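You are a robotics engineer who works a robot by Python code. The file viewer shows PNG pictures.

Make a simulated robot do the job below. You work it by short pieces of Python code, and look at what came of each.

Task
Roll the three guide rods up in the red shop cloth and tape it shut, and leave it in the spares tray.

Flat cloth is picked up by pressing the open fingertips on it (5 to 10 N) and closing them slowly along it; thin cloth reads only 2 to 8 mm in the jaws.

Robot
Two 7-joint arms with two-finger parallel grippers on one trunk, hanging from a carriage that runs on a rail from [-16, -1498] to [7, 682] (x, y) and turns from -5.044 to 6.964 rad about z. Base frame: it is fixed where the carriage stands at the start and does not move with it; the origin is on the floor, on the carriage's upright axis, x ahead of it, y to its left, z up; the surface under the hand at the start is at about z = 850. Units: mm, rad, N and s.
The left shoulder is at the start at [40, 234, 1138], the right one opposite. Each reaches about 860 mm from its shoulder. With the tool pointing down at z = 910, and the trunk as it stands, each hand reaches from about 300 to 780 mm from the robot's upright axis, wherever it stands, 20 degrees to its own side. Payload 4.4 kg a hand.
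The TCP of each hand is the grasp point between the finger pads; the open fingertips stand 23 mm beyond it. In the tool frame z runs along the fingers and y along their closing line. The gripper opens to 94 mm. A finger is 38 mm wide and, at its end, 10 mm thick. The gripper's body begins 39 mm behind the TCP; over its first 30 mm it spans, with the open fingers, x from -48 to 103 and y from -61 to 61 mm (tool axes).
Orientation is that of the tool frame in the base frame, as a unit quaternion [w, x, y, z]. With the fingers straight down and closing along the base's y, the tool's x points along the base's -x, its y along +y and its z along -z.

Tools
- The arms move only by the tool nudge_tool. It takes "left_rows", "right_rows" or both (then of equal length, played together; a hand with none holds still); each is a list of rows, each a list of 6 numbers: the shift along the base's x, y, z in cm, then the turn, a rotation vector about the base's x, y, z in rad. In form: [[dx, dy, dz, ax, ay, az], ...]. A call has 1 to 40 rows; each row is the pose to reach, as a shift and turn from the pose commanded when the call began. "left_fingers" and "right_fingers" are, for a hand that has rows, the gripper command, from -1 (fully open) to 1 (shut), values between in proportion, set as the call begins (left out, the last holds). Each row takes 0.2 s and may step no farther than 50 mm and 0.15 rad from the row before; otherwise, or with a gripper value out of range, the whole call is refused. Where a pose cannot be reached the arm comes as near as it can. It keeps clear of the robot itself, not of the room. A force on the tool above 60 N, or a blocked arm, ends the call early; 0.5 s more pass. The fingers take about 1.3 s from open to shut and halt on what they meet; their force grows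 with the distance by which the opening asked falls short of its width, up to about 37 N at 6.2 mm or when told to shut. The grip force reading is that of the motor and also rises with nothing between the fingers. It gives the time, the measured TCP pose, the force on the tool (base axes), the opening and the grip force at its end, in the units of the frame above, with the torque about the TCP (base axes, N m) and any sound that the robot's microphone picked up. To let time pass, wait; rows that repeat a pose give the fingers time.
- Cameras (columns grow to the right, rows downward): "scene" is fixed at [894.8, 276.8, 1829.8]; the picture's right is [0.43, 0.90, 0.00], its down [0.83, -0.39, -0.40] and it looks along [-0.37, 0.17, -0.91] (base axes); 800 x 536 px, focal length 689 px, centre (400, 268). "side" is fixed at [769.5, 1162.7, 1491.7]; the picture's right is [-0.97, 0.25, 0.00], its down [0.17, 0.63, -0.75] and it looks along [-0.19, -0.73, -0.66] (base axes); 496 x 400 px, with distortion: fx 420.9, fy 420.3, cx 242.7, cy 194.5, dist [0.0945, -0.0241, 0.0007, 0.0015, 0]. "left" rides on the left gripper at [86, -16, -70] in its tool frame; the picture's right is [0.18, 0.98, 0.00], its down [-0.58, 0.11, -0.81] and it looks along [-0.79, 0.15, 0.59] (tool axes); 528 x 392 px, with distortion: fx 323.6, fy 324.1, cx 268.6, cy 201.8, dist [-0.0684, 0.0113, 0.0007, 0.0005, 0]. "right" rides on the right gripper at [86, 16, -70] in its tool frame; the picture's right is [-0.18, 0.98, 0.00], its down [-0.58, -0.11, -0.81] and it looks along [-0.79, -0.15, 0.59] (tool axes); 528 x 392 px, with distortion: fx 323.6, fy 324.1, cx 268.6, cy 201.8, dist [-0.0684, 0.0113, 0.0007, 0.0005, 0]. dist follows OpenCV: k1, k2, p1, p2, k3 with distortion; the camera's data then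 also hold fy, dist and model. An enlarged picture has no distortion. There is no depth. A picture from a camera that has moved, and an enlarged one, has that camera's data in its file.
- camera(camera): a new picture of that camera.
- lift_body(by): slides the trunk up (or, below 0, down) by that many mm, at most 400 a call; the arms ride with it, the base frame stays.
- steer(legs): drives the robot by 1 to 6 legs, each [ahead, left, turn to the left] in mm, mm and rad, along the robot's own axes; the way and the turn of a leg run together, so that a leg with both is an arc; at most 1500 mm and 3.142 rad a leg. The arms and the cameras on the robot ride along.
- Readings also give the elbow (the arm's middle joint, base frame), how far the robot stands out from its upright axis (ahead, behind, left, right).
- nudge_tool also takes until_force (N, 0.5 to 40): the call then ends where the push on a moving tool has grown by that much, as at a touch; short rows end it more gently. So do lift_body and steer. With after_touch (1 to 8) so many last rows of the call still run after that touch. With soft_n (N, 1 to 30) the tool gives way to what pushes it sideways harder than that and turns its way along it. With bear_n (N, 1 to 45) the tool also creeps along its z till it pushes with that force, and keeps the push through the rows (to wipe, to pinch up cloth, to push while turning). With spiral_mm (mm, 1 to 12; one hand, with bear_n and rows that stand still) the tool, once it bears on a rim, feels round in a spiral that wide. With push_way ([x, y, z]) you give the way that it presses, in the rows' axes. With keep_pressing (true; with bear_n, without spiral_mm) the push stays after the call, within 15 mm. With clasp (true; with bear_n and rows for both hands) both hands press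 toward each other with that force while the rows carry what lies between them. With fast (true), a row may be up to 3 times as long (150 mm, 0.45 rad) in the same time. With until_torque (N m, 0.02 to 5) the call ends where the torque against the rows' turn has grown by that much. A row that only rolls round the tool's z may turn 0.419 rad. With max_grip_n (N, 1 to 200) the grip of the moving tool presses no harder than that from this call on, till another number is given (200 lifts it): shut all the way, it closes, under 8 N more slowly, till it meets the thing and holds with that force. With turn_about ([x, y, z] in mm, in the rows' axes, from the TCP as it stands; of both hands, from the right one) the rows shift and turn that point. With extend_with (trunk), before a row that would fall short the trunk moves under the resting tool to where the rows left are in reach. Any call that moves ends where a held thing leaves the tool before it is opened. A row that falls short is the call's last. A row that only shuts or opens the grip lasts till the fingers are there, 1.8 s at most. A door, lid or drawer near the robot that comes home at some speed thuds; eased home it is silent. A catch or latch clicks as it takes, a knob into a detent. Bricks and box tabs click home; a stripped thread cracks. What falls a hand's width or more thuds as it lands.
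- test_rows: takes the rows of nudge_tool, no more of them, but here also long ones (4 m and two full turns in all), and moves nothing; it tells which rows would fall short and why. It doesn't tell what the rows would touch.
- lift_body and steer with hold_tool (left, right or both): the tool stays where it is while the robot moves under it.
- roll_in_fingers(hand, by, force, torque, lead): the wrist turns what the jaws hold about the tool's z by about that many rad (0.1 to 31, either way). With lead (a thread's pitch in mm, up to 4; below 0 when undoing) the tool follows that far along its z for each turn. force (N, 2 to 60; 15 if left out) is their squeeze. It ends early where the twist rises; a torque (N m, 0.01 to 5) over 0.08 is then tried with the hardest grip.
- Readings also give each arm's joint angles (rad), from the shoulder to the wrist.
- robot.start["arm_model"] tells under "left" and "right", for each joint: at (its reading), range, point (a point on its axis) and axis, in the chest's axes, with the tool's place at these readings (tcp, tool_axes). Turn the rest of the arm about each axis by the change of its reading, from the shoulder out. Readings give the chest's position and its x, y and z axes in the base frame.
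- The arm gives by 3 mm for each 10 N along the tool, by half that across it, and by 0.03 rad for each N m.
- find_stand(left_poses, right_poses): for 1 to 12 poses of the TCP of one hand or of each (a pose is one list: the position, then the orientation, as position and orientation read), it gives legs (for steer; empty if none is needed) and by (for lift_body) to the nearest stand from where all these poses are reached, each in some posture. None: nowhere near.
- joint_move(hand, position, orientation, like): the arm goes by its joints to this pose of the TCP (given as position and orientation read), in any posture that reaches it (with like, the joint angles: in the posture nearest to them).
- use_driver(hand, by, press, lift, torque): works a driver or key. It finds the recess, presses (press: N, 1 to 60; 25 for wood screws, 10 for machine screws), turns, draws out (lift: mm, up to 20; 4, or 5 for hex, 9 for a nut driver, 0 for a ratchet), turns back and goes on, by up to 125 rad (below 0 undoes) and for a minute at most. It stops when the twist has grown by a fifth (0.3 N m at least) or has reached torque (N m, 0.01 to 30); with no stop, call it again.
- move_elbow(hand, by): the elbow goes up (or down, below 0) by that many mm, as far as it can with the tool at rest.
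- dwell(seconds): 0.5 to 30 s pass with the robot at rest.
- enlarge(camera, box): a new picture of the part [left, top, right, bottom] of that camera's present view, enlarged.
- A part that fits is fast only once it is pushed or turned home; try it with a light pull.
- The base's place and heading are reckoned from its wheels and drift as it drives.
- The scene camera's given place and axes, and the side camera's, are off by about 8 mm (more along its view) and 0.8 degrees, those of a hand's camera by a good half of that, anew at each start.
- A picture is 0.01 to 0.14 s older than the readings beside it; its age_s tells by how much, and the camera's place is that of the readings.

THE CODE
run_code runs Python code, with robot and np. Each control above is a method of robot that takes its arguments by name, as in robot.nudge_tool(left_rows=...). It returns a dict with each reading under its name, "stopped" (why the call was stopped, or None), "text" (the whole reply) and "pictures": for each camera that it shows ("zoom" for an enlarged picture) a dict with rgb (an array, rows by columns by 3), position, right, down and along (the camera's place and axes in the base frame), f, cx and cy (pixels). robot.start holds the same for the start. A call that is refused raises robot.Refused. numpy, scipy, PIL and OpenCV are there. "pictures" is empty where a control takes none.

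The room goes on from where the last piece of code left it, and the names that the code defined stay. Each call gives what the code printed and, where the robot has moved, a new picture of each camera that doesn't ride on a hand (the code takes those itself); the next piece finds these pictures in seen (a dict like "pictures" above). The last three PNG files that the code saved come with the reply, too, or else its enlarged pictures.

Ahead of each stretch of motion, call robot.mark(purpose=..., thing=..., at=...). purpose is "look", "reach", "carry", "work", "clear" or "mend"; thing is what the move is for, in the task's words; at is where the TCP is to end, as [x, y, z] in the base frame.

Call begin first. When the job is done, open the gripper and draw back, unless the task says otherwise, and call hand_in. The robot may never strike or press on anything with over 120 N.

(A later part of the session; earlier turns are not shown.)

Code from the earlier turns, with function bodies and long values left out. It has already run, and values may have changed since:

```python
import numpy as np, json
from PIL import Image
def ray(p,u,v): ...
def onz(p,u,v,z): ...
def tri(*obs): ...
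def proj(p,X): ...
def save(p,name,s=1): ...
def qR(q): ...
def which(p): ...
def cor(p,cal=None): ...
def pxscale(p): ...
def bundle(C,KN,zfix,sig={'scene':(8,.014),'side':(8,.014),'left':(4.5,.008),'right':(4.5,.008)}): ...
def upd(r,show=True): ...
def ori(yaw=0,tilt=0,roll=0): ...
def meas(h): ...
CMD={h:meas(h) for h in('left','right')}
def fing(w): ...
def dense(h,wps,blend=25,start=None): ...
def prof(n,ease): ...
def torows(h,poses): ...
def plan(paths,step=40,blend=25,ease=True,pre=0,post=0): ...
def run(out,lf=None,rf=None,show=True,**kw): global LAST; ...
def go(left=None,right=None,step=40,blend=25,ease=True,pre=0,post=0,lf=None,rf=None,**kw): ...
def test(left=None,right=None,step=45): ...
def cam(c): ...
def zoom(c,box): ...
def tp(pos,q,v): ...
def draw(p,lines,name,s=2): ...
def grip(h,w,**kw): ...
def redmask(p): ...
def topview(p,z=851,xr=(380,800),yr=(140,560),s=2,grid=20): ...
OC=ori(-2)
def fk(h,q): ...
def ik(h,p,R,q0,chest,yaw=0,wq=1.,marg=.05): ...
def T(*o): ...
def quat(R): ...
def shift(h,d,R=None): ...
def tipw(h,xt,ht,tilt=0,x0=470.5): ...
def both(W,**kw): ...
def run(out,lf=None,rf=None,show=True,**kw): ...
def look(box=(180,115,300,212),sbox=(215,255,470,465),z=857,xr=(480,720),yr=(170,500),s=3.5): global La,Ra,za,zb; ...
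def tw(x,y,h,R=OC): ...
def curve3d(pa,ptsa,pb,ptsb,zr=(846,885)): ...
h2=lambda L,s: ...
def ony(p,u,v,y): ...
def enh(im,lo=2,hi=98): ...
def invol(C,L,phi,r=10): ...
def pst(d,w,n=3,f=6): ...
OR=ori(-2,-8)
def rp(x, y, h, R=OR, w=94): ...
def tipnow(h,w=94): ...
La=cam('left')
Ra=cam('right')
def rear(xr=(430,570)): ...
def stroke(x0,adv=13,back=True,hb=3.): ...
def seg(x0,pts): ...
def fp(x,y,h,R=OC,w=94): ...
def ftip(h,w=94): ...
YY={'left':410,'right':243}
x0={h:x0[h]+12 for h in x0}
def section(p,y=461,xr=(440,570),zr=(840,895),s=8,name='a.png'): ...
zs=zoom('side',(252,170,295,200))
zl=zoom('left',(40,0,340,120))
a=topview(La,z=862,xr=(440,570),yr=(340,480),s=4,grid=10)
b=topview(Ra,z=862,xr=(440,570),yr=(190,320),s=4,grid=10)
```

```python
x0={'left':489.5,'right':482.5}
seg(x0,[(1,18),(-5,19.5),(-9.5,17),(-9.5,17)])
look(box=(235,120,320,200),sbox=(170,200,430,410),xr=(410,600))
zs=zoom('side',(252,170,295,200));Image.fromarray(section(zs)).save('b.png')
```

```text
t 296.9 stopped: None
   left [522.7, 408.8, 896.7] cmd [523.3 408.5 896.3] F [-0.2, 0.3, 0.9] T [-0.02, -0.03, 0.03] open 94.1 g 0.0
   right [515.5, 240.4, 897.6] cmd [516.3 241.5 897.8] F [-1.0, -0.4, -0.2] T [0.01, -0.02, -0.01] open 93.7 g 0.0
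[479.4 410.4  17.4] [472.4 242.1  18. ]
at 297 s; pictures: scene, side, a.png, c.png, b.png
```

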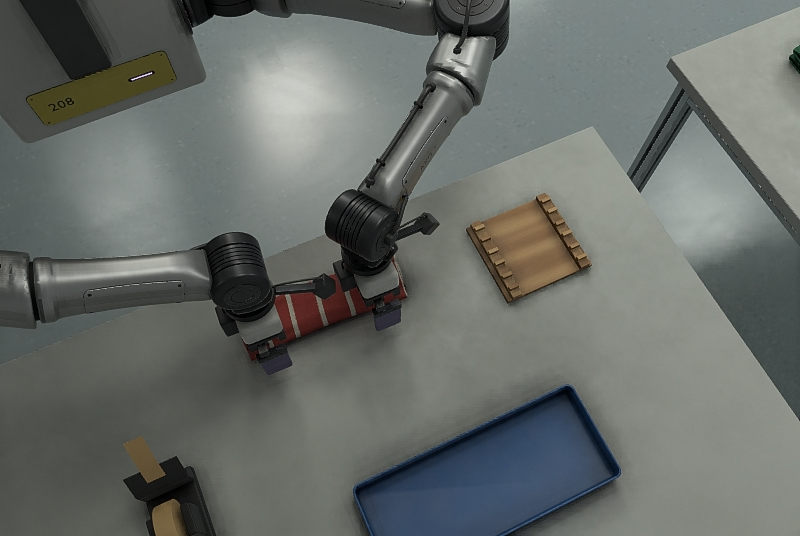

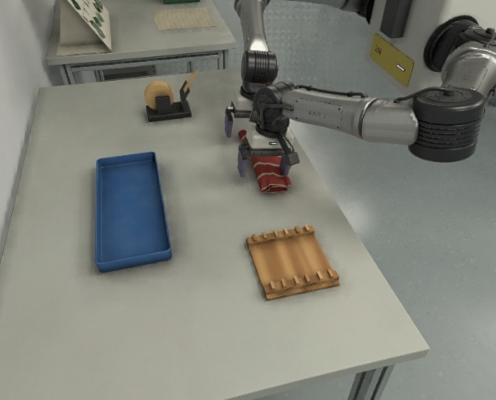

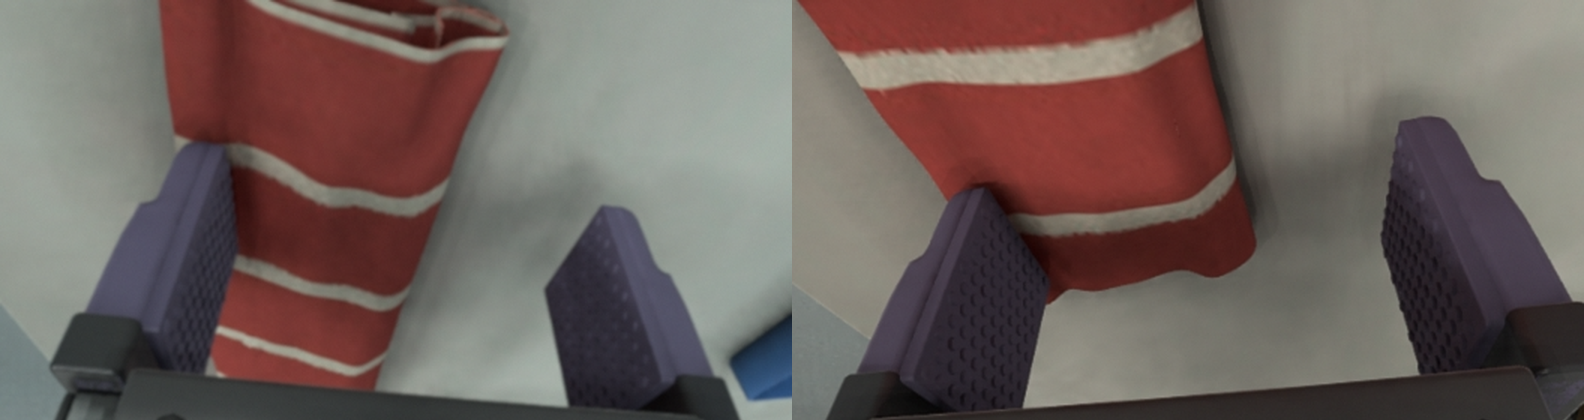

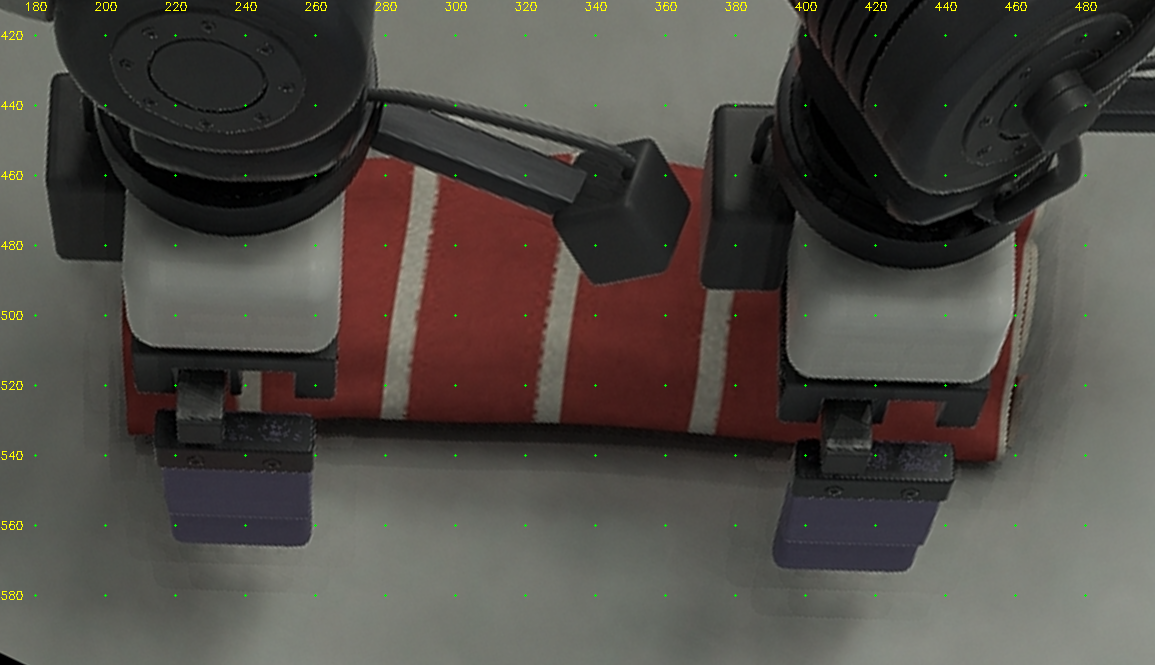

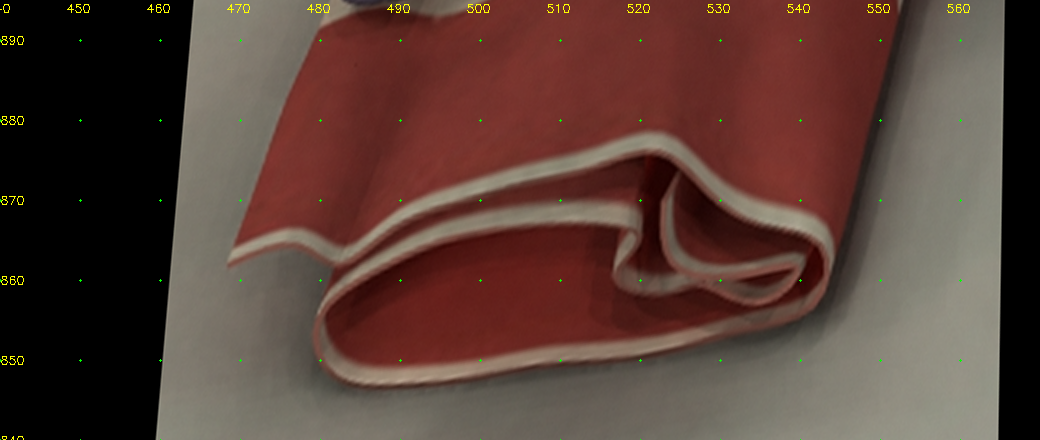

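```python
def tp(p,R): return (np.array(p,float)-R.apply([0,0,23]),R)   # fingertip centre at p
RT=ori(0,-37);dS=np.array([0.61,0,-0.79])
tip=np.array([608.7,47.4,974.])
pre=tp(tip-25*dS,RT);gr=tp(tip+15*dS,RT)
R60=ori(-2,-60);RL=ori(-2,12)
print('fetch');test(left=[tw(515,405,60,OR),tw(505,335,70,OC)],right=[tw(510,235,60,OR),tp([540,120,1000],ori(0,-25)),pre,gr,tp([646,47,968],ori(0,-20)),tp([648,47,1010],ori(0,-15))])
print('lay');test(left=[tw(515,405,60,OR),tw(560,335,70,RL),tw(560,335,70,RL),tw(500,327,40,RL),tw(490,327,18,RL)],right=[tw(510,235,60,OR),tw(480,200,120,ori(-2,-40)),tw(448,327,70,R60),tw(448,327,45,R60),tw(441,327,22,R60)])
print(LAST['text'][:1500])
```

```text
fetch
every row is in reach
lay
every row is in reach
clock: 296.9
left_position: [522.7, 408.8, 896.7]
left_orientation: [0.049, 0.718, 0.693, 0.049]
left_contact_force: [-0.2, 0.3, 0.9]
left_wrist_torque: [-0.02, -0.03, 0.03]
left_opening: 94.1
left_gripper_force: 0.0
left_joint angles: [1.74, 0.866, -1.873, 1.901, 1.497, -1.299, -0.559]
left_elbow: [305.0, 662.9, 1121.7]
right_position: [515.5, 240.4, 897.6]
right_orientation: [0.052, 0.718, 0.692, 0.052]
right_contact_force: [-1.0, -0.4, -0.2]
right_wrist_torque: [0.01, -0.02, -0.01]
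right_opening: 93.7
right_gripper_force: 0.0
right_joint angles: [1.792, 0.045, -1.934, 1.532, -1.478, 1.218, -0.079]
right_elbow: [410.9, -58.7, 1156.2]
left joints allow a turn about the tool's z of: [2.443, -3.491]
right joints allow a turn about the tool's z of: [3.142, -2.793]
trunk travel left (down, up): [-221.0, 549.0]
robot x, y, heading: [0.5, 165.0, -0.002]
stands out: [582.0, 94.0, 577.0, 303.0]
chest position: [2.6, 164.6, 1085.8]
chest axes: [[1.0, -0.0022, 0.0], [0.0022, 1.0, 0.0], [0.0, 0.0, 1.0]]
stops so far: 2, the hardest at 100 N
at 297 s; pictures: scene, side
```

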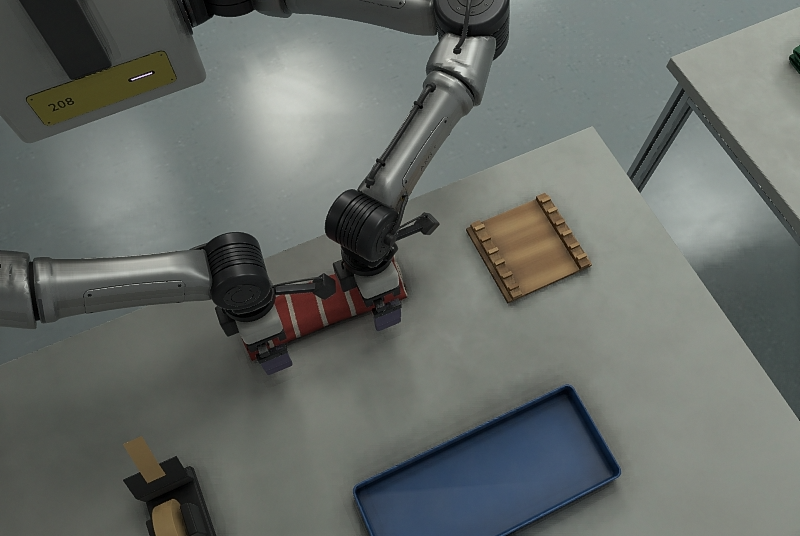

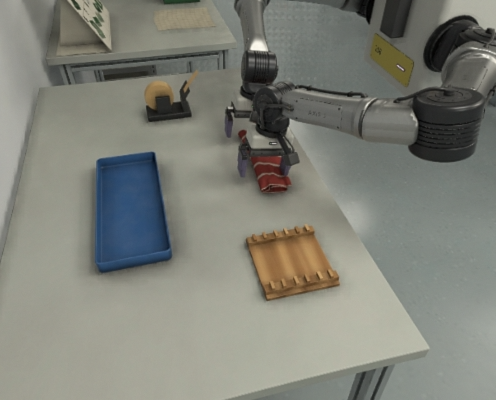

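```python
pre=tp(tip-35*dS,RT)
robot.mark(purpose='reach',thing='tape strip on the dispenser',at=[float(v) for v in gr[0]])
Wl=[(CMD['left'][0]+[0,0,28],CMD['left'][1]),tw(540,385,70,OC),tw(545,335,75,RL)]
Wr=[(CMD['right'][0]+[0,0,45],CMD['right'][1]),tp([545,130,1000],ori(0,-25)),pre]
r=go(left=Wl,right=Wr,step=34,blend=30)
look(box=(235,115,320,200),sbox=(170,200,430,410),xr=(420,600))
zt=zoom('side',(160,55,220,115));save(zt,'b.png',1.3)
Ra=cam('right');La=cam('left')
Image.fromarray(np.hstack([np.array(Image.fromarray(p['rgb'].astype('uint8')).resize((792,588),Image.LANCZOS)) for p in(La,Ra)])).save('a.png')
```

```text
t 299.4 stopped: None
   left [549.9, 333.7, 948.7] cmd [549.8 334.8 947.5] F [0.1, -0.8, -0.1] T [0.03, -0.01, 0.03] open 94.1 g 0.2
   right [574.4, 48.1, 1019.0] cmd [ 573.5   47.4 1020. ] F [0.2, 0.4, 0.3] T [-0.01, 0.0, -0.02] open 93.7 g 0.0
at 299 s; pictures: scene, side, c.png, b.png, a.png
```

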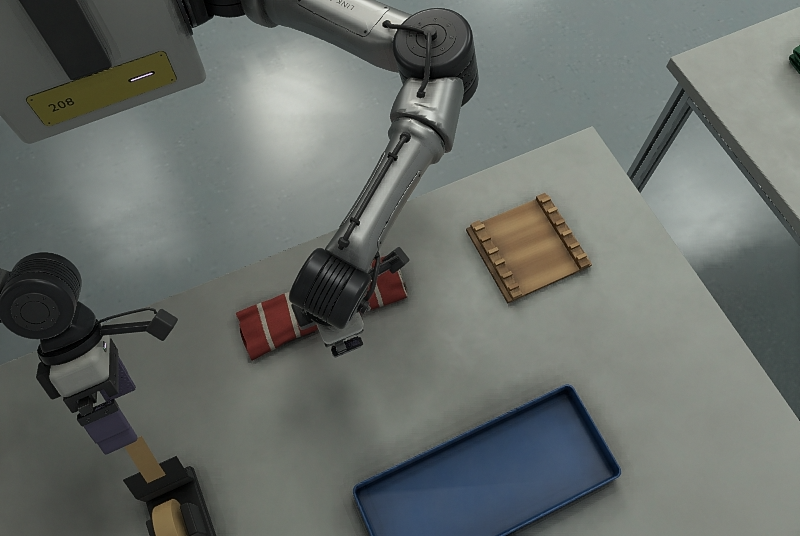

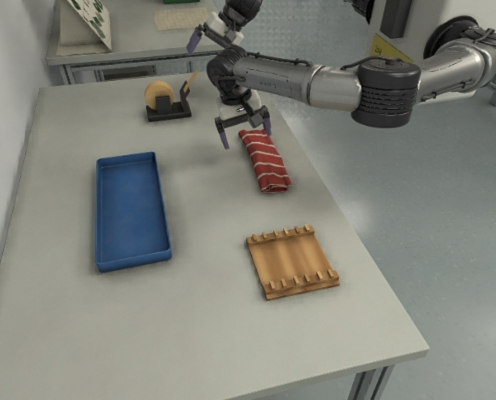

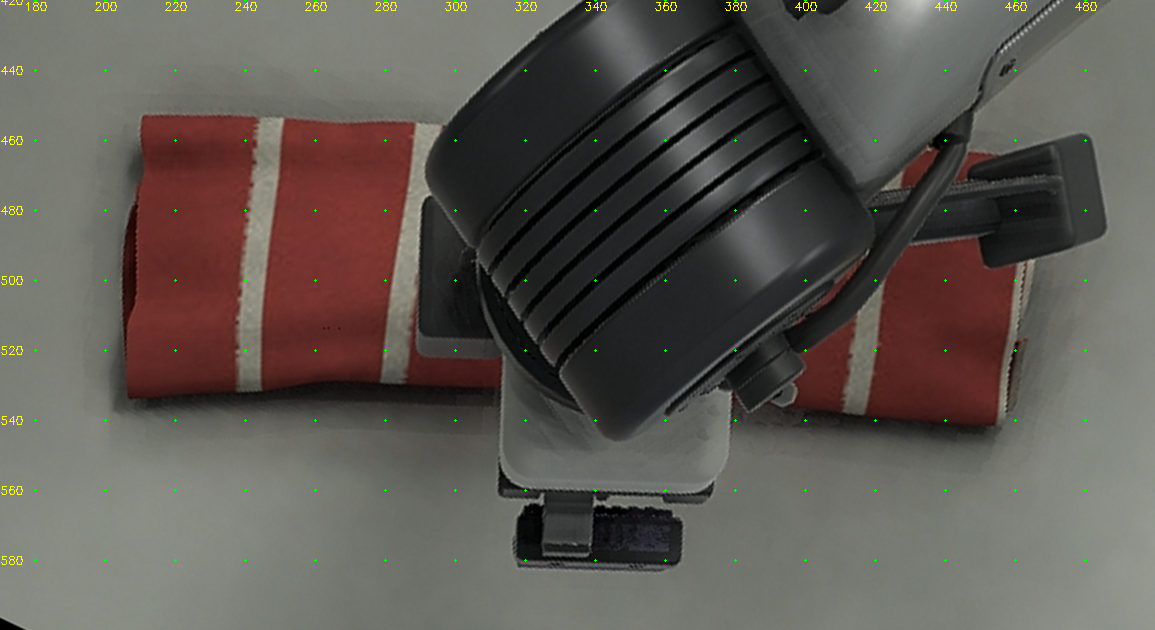

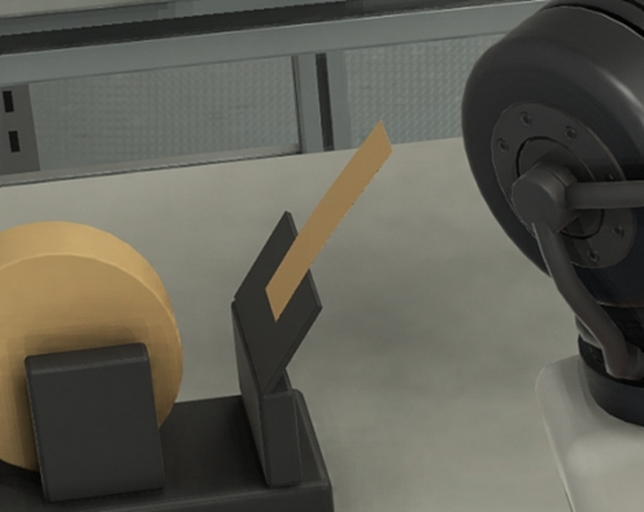

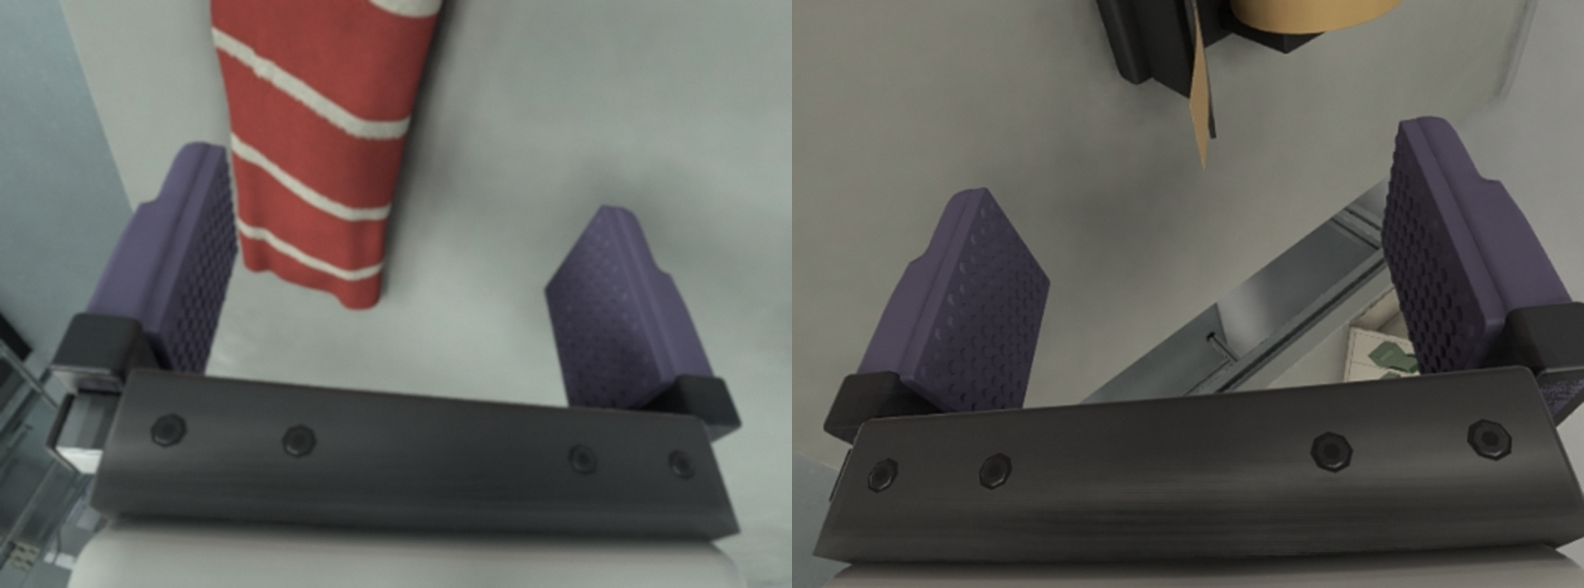

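```python
print('near',T((Ra,398/1.5,97/1.5),(zt,392/1.3,151/1.3)))
print('far',T((Ra,412/1.5,170/1.5),(zt,381/1.3,120/1.3)))
zs=zoom('side',(232,122,302,198));save(zs,'b.png',2)
zl=zoom('left',(120,0,320,215));save(zl,'a.png',2)
print(zs['rgb'].shape,zl['rgb'].shape)
zc=zoom('scene',(110,425,200,500));save(zc,'c.png',1)
```

```text
near (array([609.5,  61.7, 974.5]), [0.2, 0.2])
far (array([608.8,  36.2, 973.9]), [0.1, 0.1])
(394, 496, 3) (393, 528, 3)
at 299 s; pictures: b.png, a.png, c.png
```

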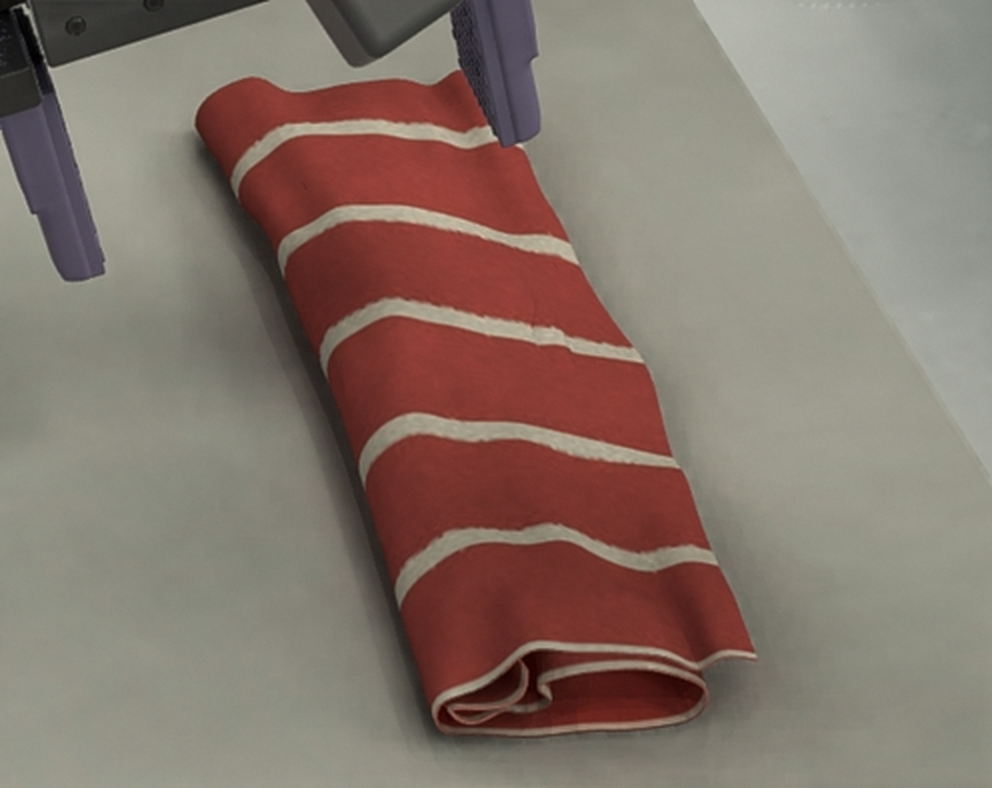

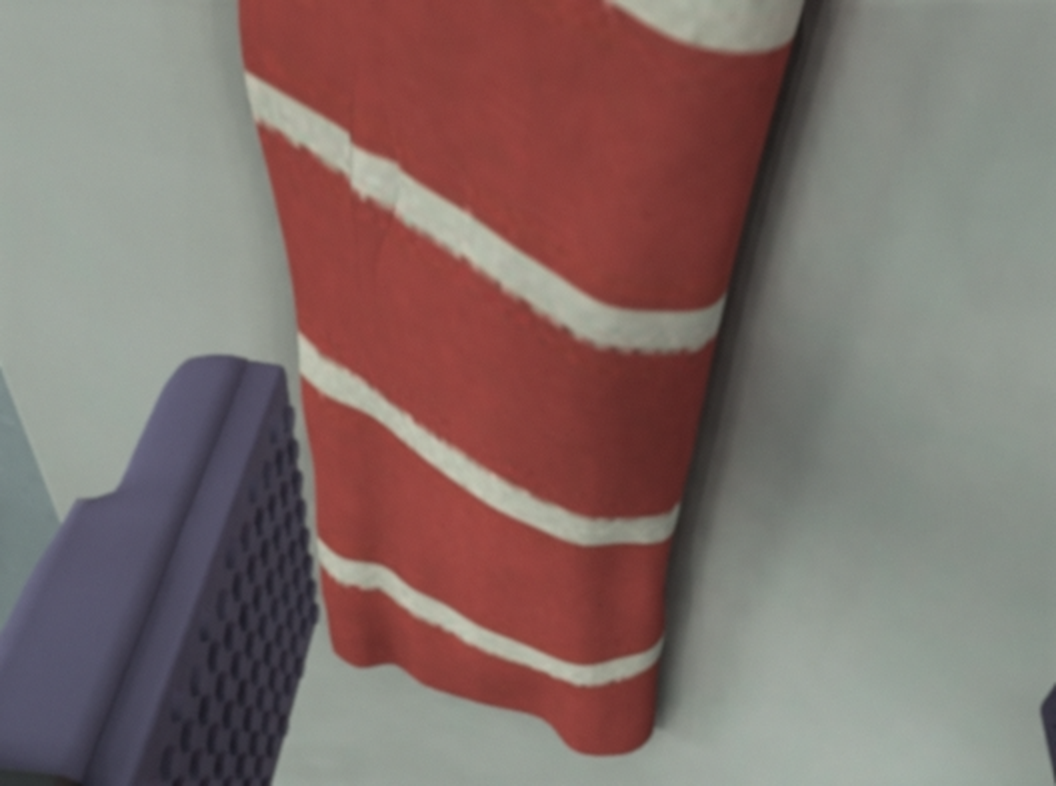

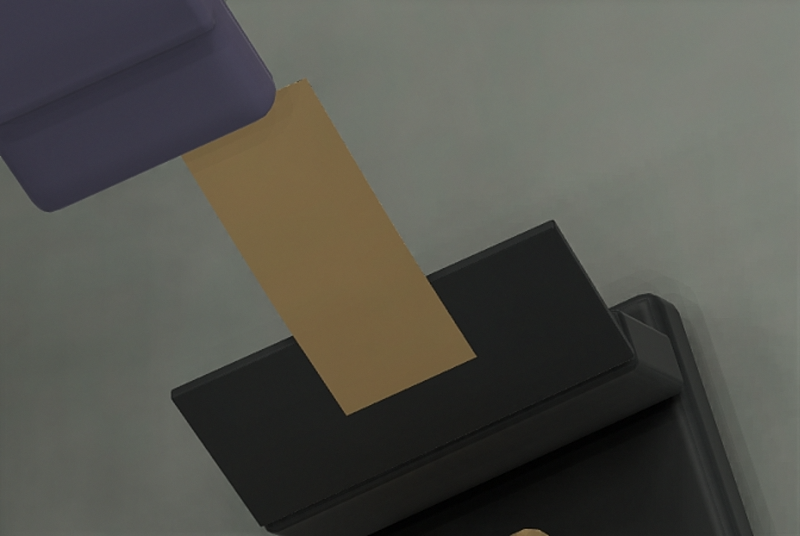

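```python
A_=[(250,95),(300,127),(350,160),(400,192),(450,223),(500,255),(550,290),(600,322),(660,331),(722,318)]
B_=[(642,355),(570,345),(535,334),(470,321),(420,310),(390,307),(350,325),(328,345),(323,365)]
print(np.array(curve3d(zl,[(u/2,v/2) for u,v in A_],zs,[(u/2,v/2) for u,v in B_])))
for (u,v),y in zip(A_,(337,336,335,334,333,331,329,327,326,326)): print(ony(zl,u/2,v/2,y).round(1))
tip=np.array([609.1,48.8,974.2])
gr=tp(tip+13*dS,RT)
r=go(right=[gr],step=14,rf=22,post=1)
Ra=cam('right');save(Ra,'a.png',1.6);zt=zoom('side',(160,45,230,115));save(zt,'b.png',1.5)
```

```text
[[456.8 334.8 856. ]
 [465.2 332.9 857.8]
 [474.9 332.5 862.2]
 [483.7 331.4 865.2]
 [492.4 330.5 868.2]
 [501.2 329.7 871.5]
 [509.5 327.7 873.8]
 [516.7 322.7 870.8]
 [524.8 319.3 864. ]
 [534.1 324.4 864. ]]
[459.1 337.  860.1]
[468.  336.  863.2]
[476.9 335.  866.6]
[485.5 334.  869.6]
[494.  333.  872.3]
[501.9 331.  873.6]
[510.1 329.  875.7]
[518.1 327.  877.1]
[526.4 326.  873.9]
[534.3 326.  866.5]
t 300.9 stopped: None
   right [602.5, 51.1, 981.3] cmd [603.2  48.8 982.3] F [-0.3, -0.1, 0.5] T [0.01, 0.01, 0.0] open 21.7 g 0.1
at 301 s; pictures: scene, side, a.png, b.png
```

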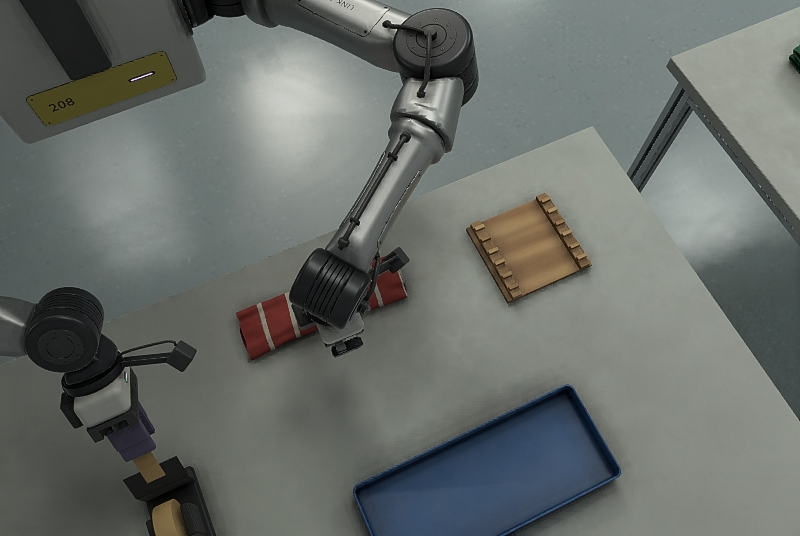

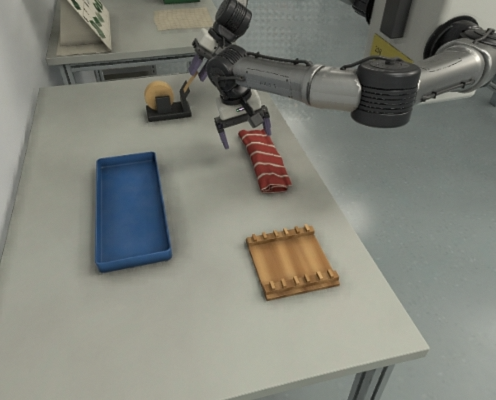

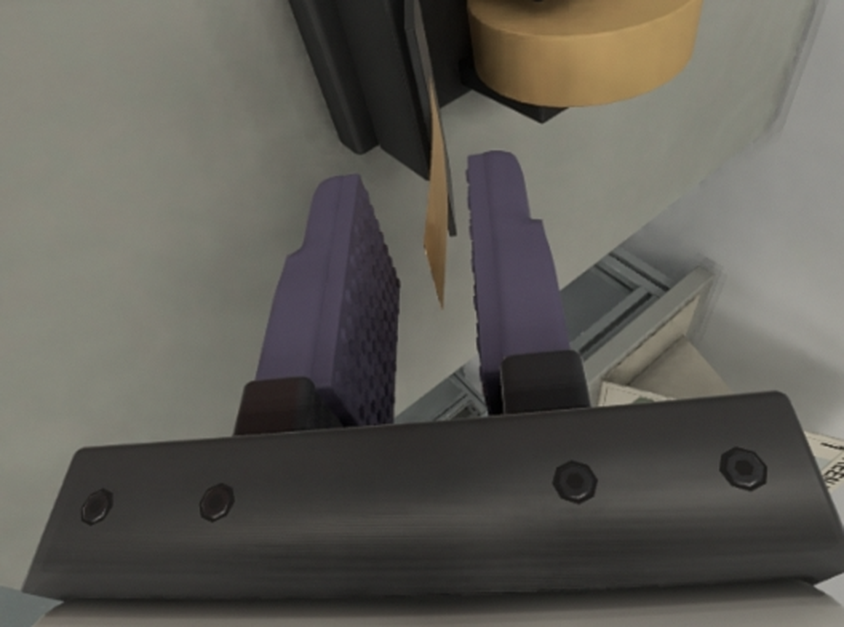

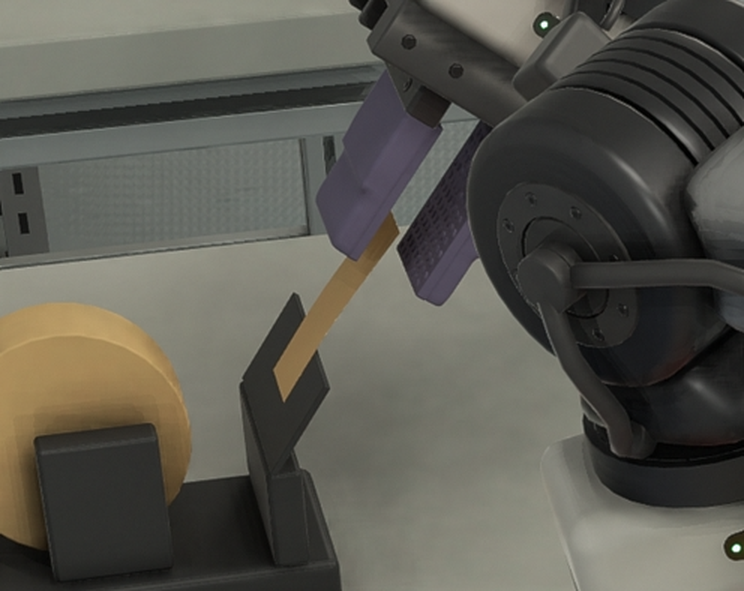

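```python
CMD['right']=(CMD['right'][0],CMD['right'][1])
r=run({'right':[(CMD['right'][0]+np.array([1.2,0,1.0]),RT)]*2},rf=0)
Ra=cam('right');save(Ra,'a.png',1.6)
E=np.array([639.,48.8,934.]);p0=tip+13*dS+[1.2,0,1.0];Lp=np.linalg.norm(p0-E)
W=[]
for a,ex,tl in((-25,0,-31),(-10,0.5,-22),(5,2,-14),(18,7,-10)):
    W.append(tp(E+(Lp+ex)*np.array([np.sin(np.radians(a)),0,np.cos(np.radians(a))]),ori(0,tl)))
print(Lp,[w[0].round(1) for w in W])
robot.mark(purpose='work',thing='tape strip: peel it off the dispenser',at=[float(v) for v in W[-1][0]])
r=go(right=W,step=8,blend=6,until_force=6)
Ra=cam('right');save(Ra,'c.png',1.6);zt=zoom('side',(150,45,220,115));save(zt,'b.png',1.5)
```

```text
t 301.7 stopped: None
   right [604.0, 49.2, 982.9] cmd [604.4  48.8 983.3] F [0.6, -0.1, -0.6] T [-0.01, -0.01, 0.01] open 1.7 g 37.4
37.256647728962456 [array([611.4,  48.8, 987.5]), array([623.8,  48.8, 992.5]), array([636.9,  48.8, 995.4]), array([648.7,  48.8, 998.7])]
t 306.4 stopped: None
   right [647.5, 50.7, 998.4] cmd [648.7  48.8 998.7] F [-0.4, -0.4, -3.1] T [-0.01, -0.03, -0.01] open 1.7 g 36.9
at 306 s; pictures: scene, side, a.png, c.png, b.png
```

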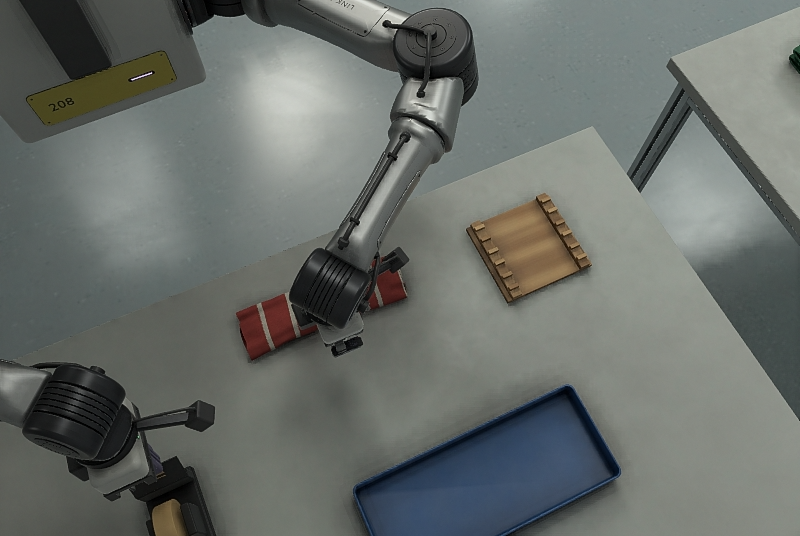

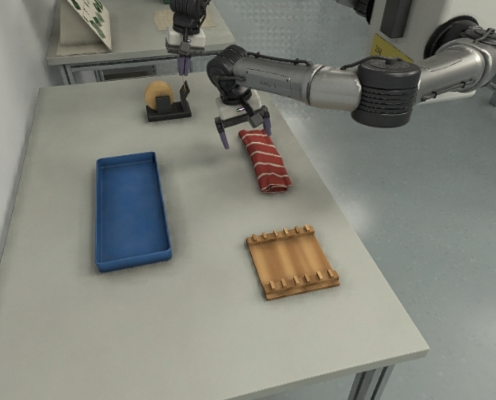

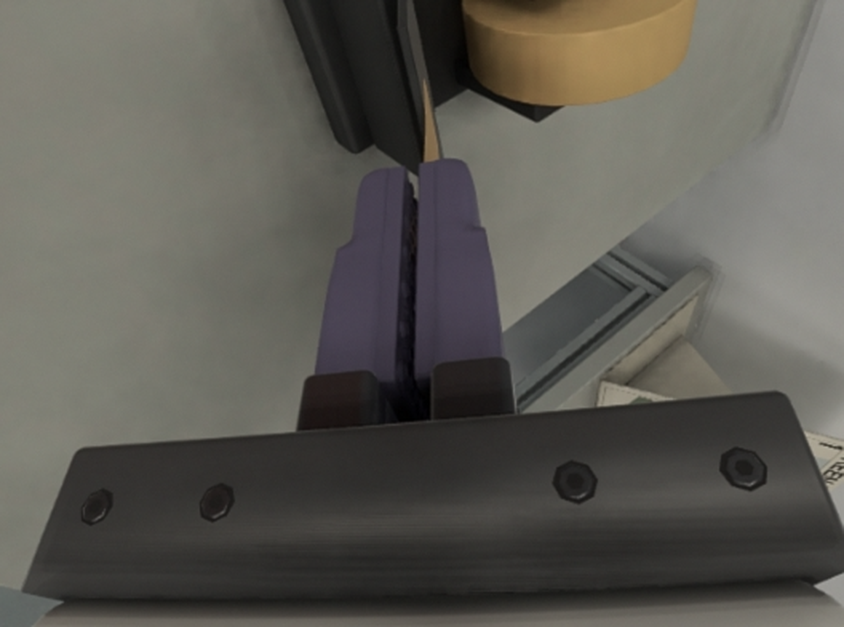

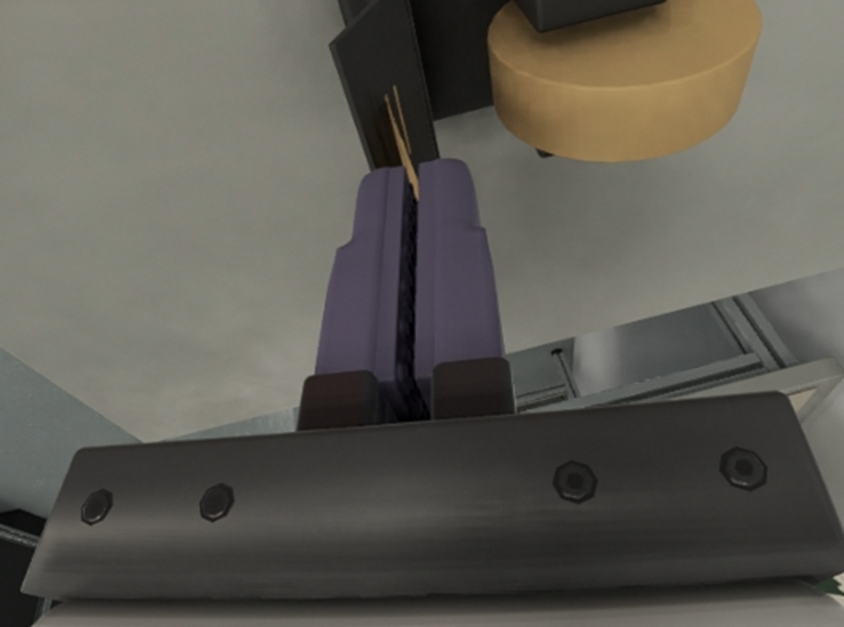

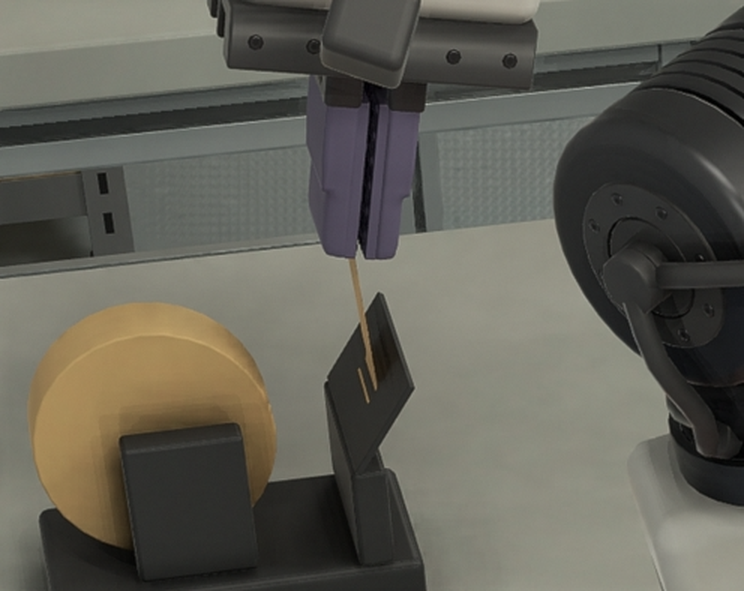

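```python
r=go(right=[tp([662,48.8,978],ori(0,-6)),tp([670,48.8,992],ori(0,-6))],step=5,blend=6,until_force=5)
Ra=cam('right');save(Ra,'c.png',1.6);zt=zoom('side',(145,40,215,110));save(zt,'b.png',1.5)
```

```text
t 308.8 stopped: None
   right [666.9, 49.8, 1015.4] cmd [ 667.6   48.8 1014.9] F [0.2, -0.1, -0.7] T [0.01, -0.03, 0.01] open 1.7 g 37.5
at 309 s; pictures: scene, side, c.png, b.png
```

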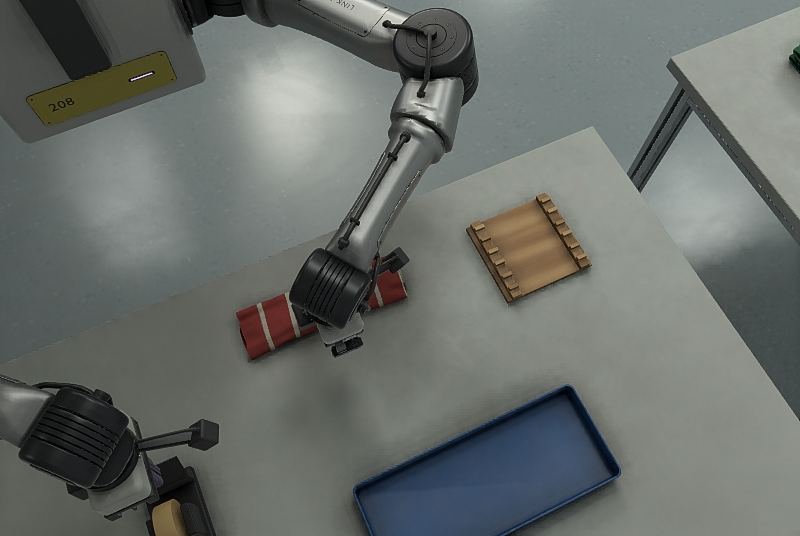

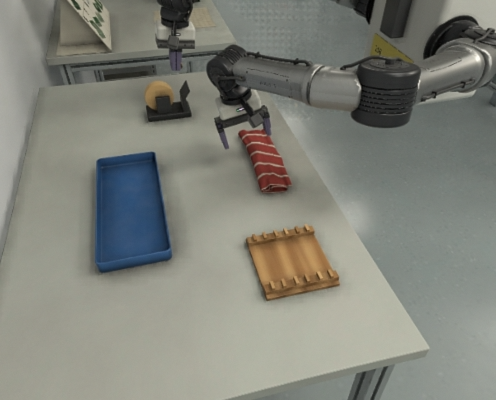

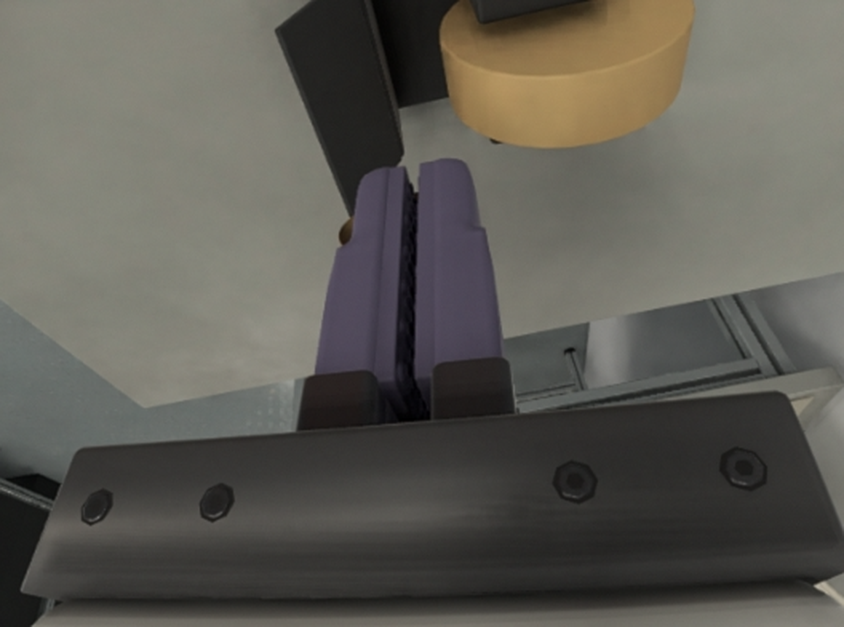

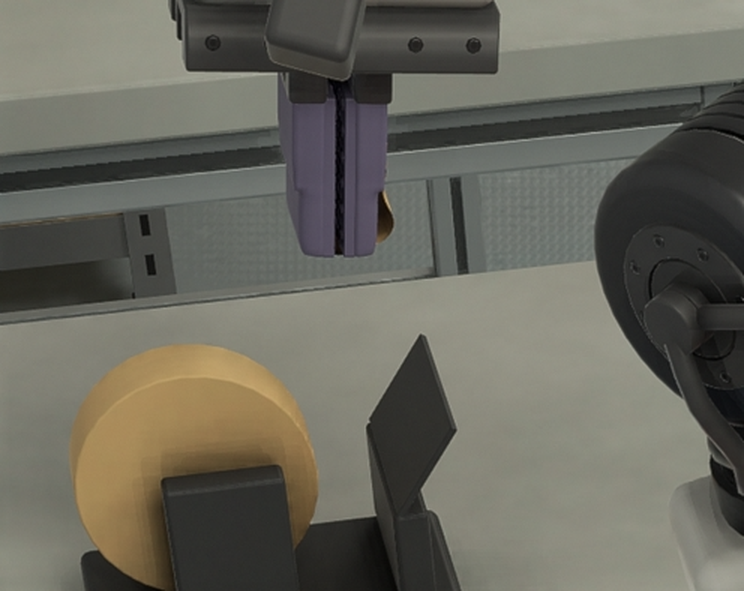

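```python
zt=zoom('side',(165,52,192,76));save(zt,'b.png',2)
zr=zoom('right',(180,80,300,190));save(zr,'a.png',1.6)
La=cam('left');save(La,'c.png',1.6)
r=robot.dwell(seconds=1.0);print(r['text'][:700])
```

```text
clock: 309.8
left_position: [550.3, 333.5, 948.9]
left_orientation: [-0.076, 0.715, 0.691, -0.073]
left_contact_force: [-0.1, -0.3, -0.2]
left_mean force: [-0.07, 0.04, 0.29]
left_wrist_torque: [0.0, -0.02, 0.01]
left_opening: 94.1
left_gripper_force: 0.1
left_joint angles: [1.761, 0.576, -1.803, 1.545, 1.901, -1.581, -0.672]
left_elbow: [368.8, 576.6, 1140.0]
right_position: [666.9, 49.9, 1015.4]
right_orientation: [0.04, 0.707, 0.705, 0.039]
right_contact_force: [-0.6, 0.0, 0.1]
right_mean force: [0.19, -0.18, -0.13]
right_wrist_torque: [0.02, -0.05, 0.01]
right_opening: 1.7
right_gripper_force: 37.7
right_joint angles: [1.885, 0.297, -1.904, 1.121, -1.276, 1.415, -0.801]
right_elbow: [392
at 310 s; pictures: scene, side, b.png, a.png, c.png
```

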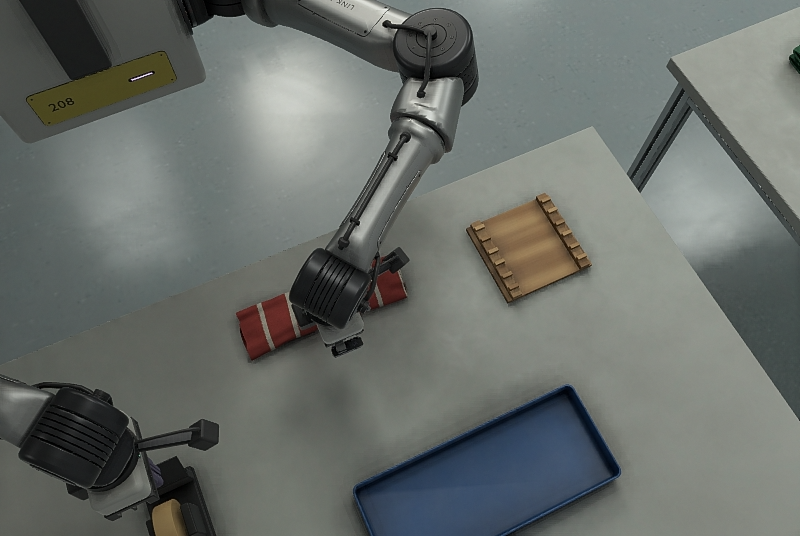

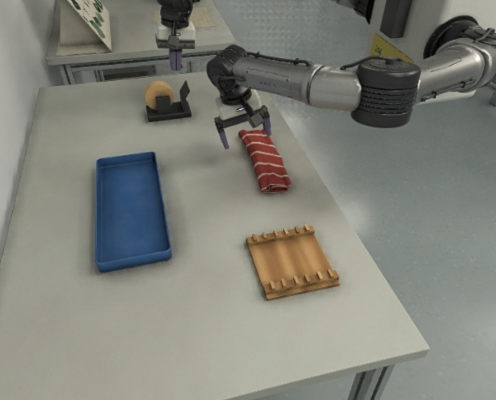

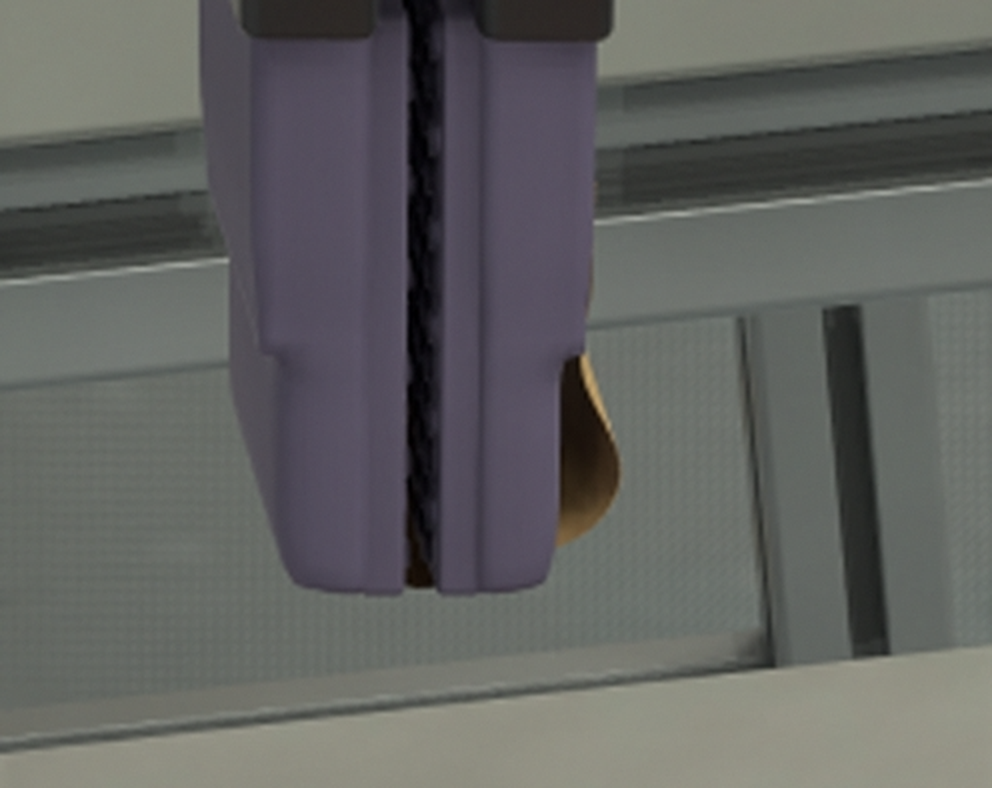

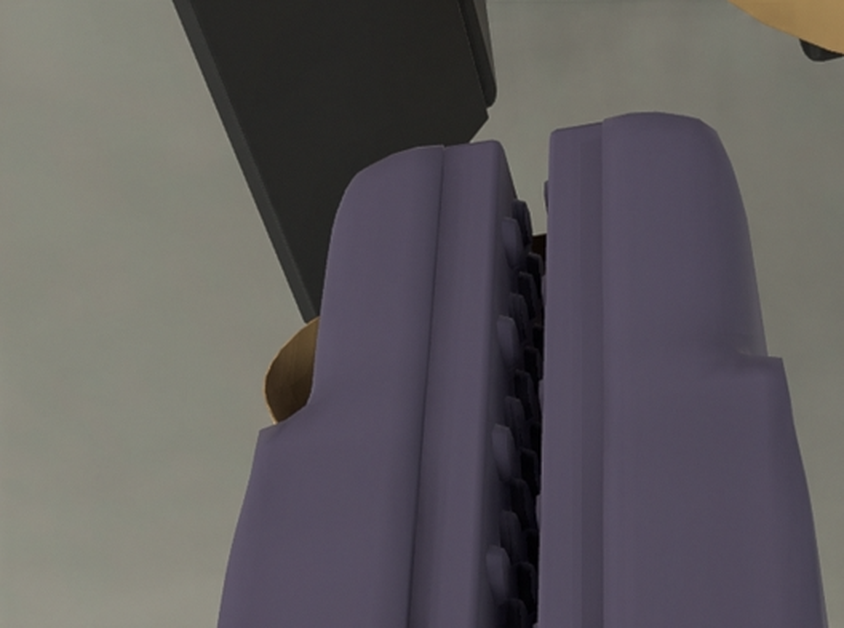

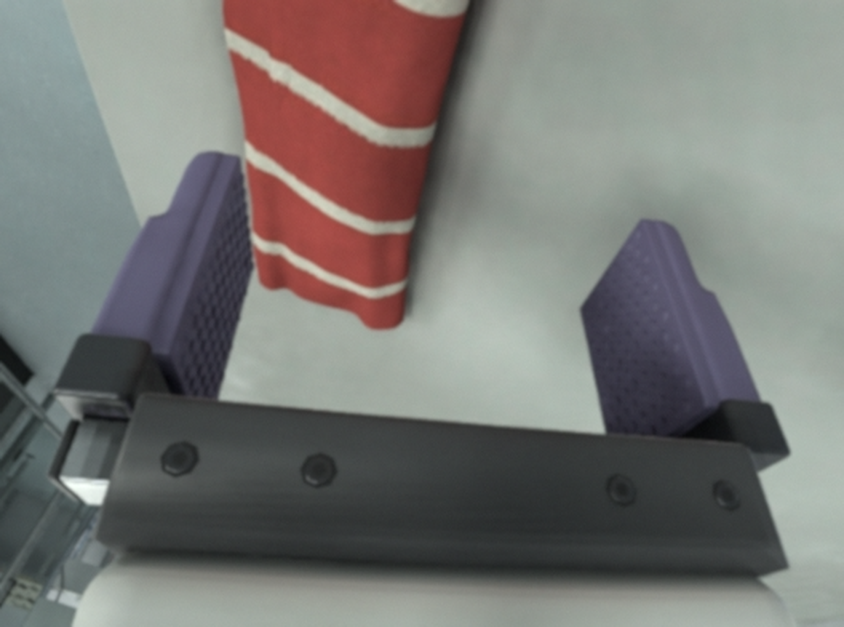

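```python
z1=zoom('side',(165,52,192,76));q1=zoom('right',(180,80,300,190))
r=robot.dwell(seconds=4.0)
z2=zoom('side',(165,52,192,76));q2=zoom('right',(180,80,300,190))
Image.fromarray(np.hstack([zt['rgb'],z1['rgb'],z2['rgb']]).astype('uint8')).save('a.png')
Image.fromarray(np.hstack([zr['rgb'],q1['rgb'],q2['rgb']]).astype('uint8')).save('b.png')
zc=zoom('scene',(110,440,220,536));save(zc,'c.png',1.2)
```

```text
at 314 s; pictures: scene, side, a.png, b.png, c.png
```

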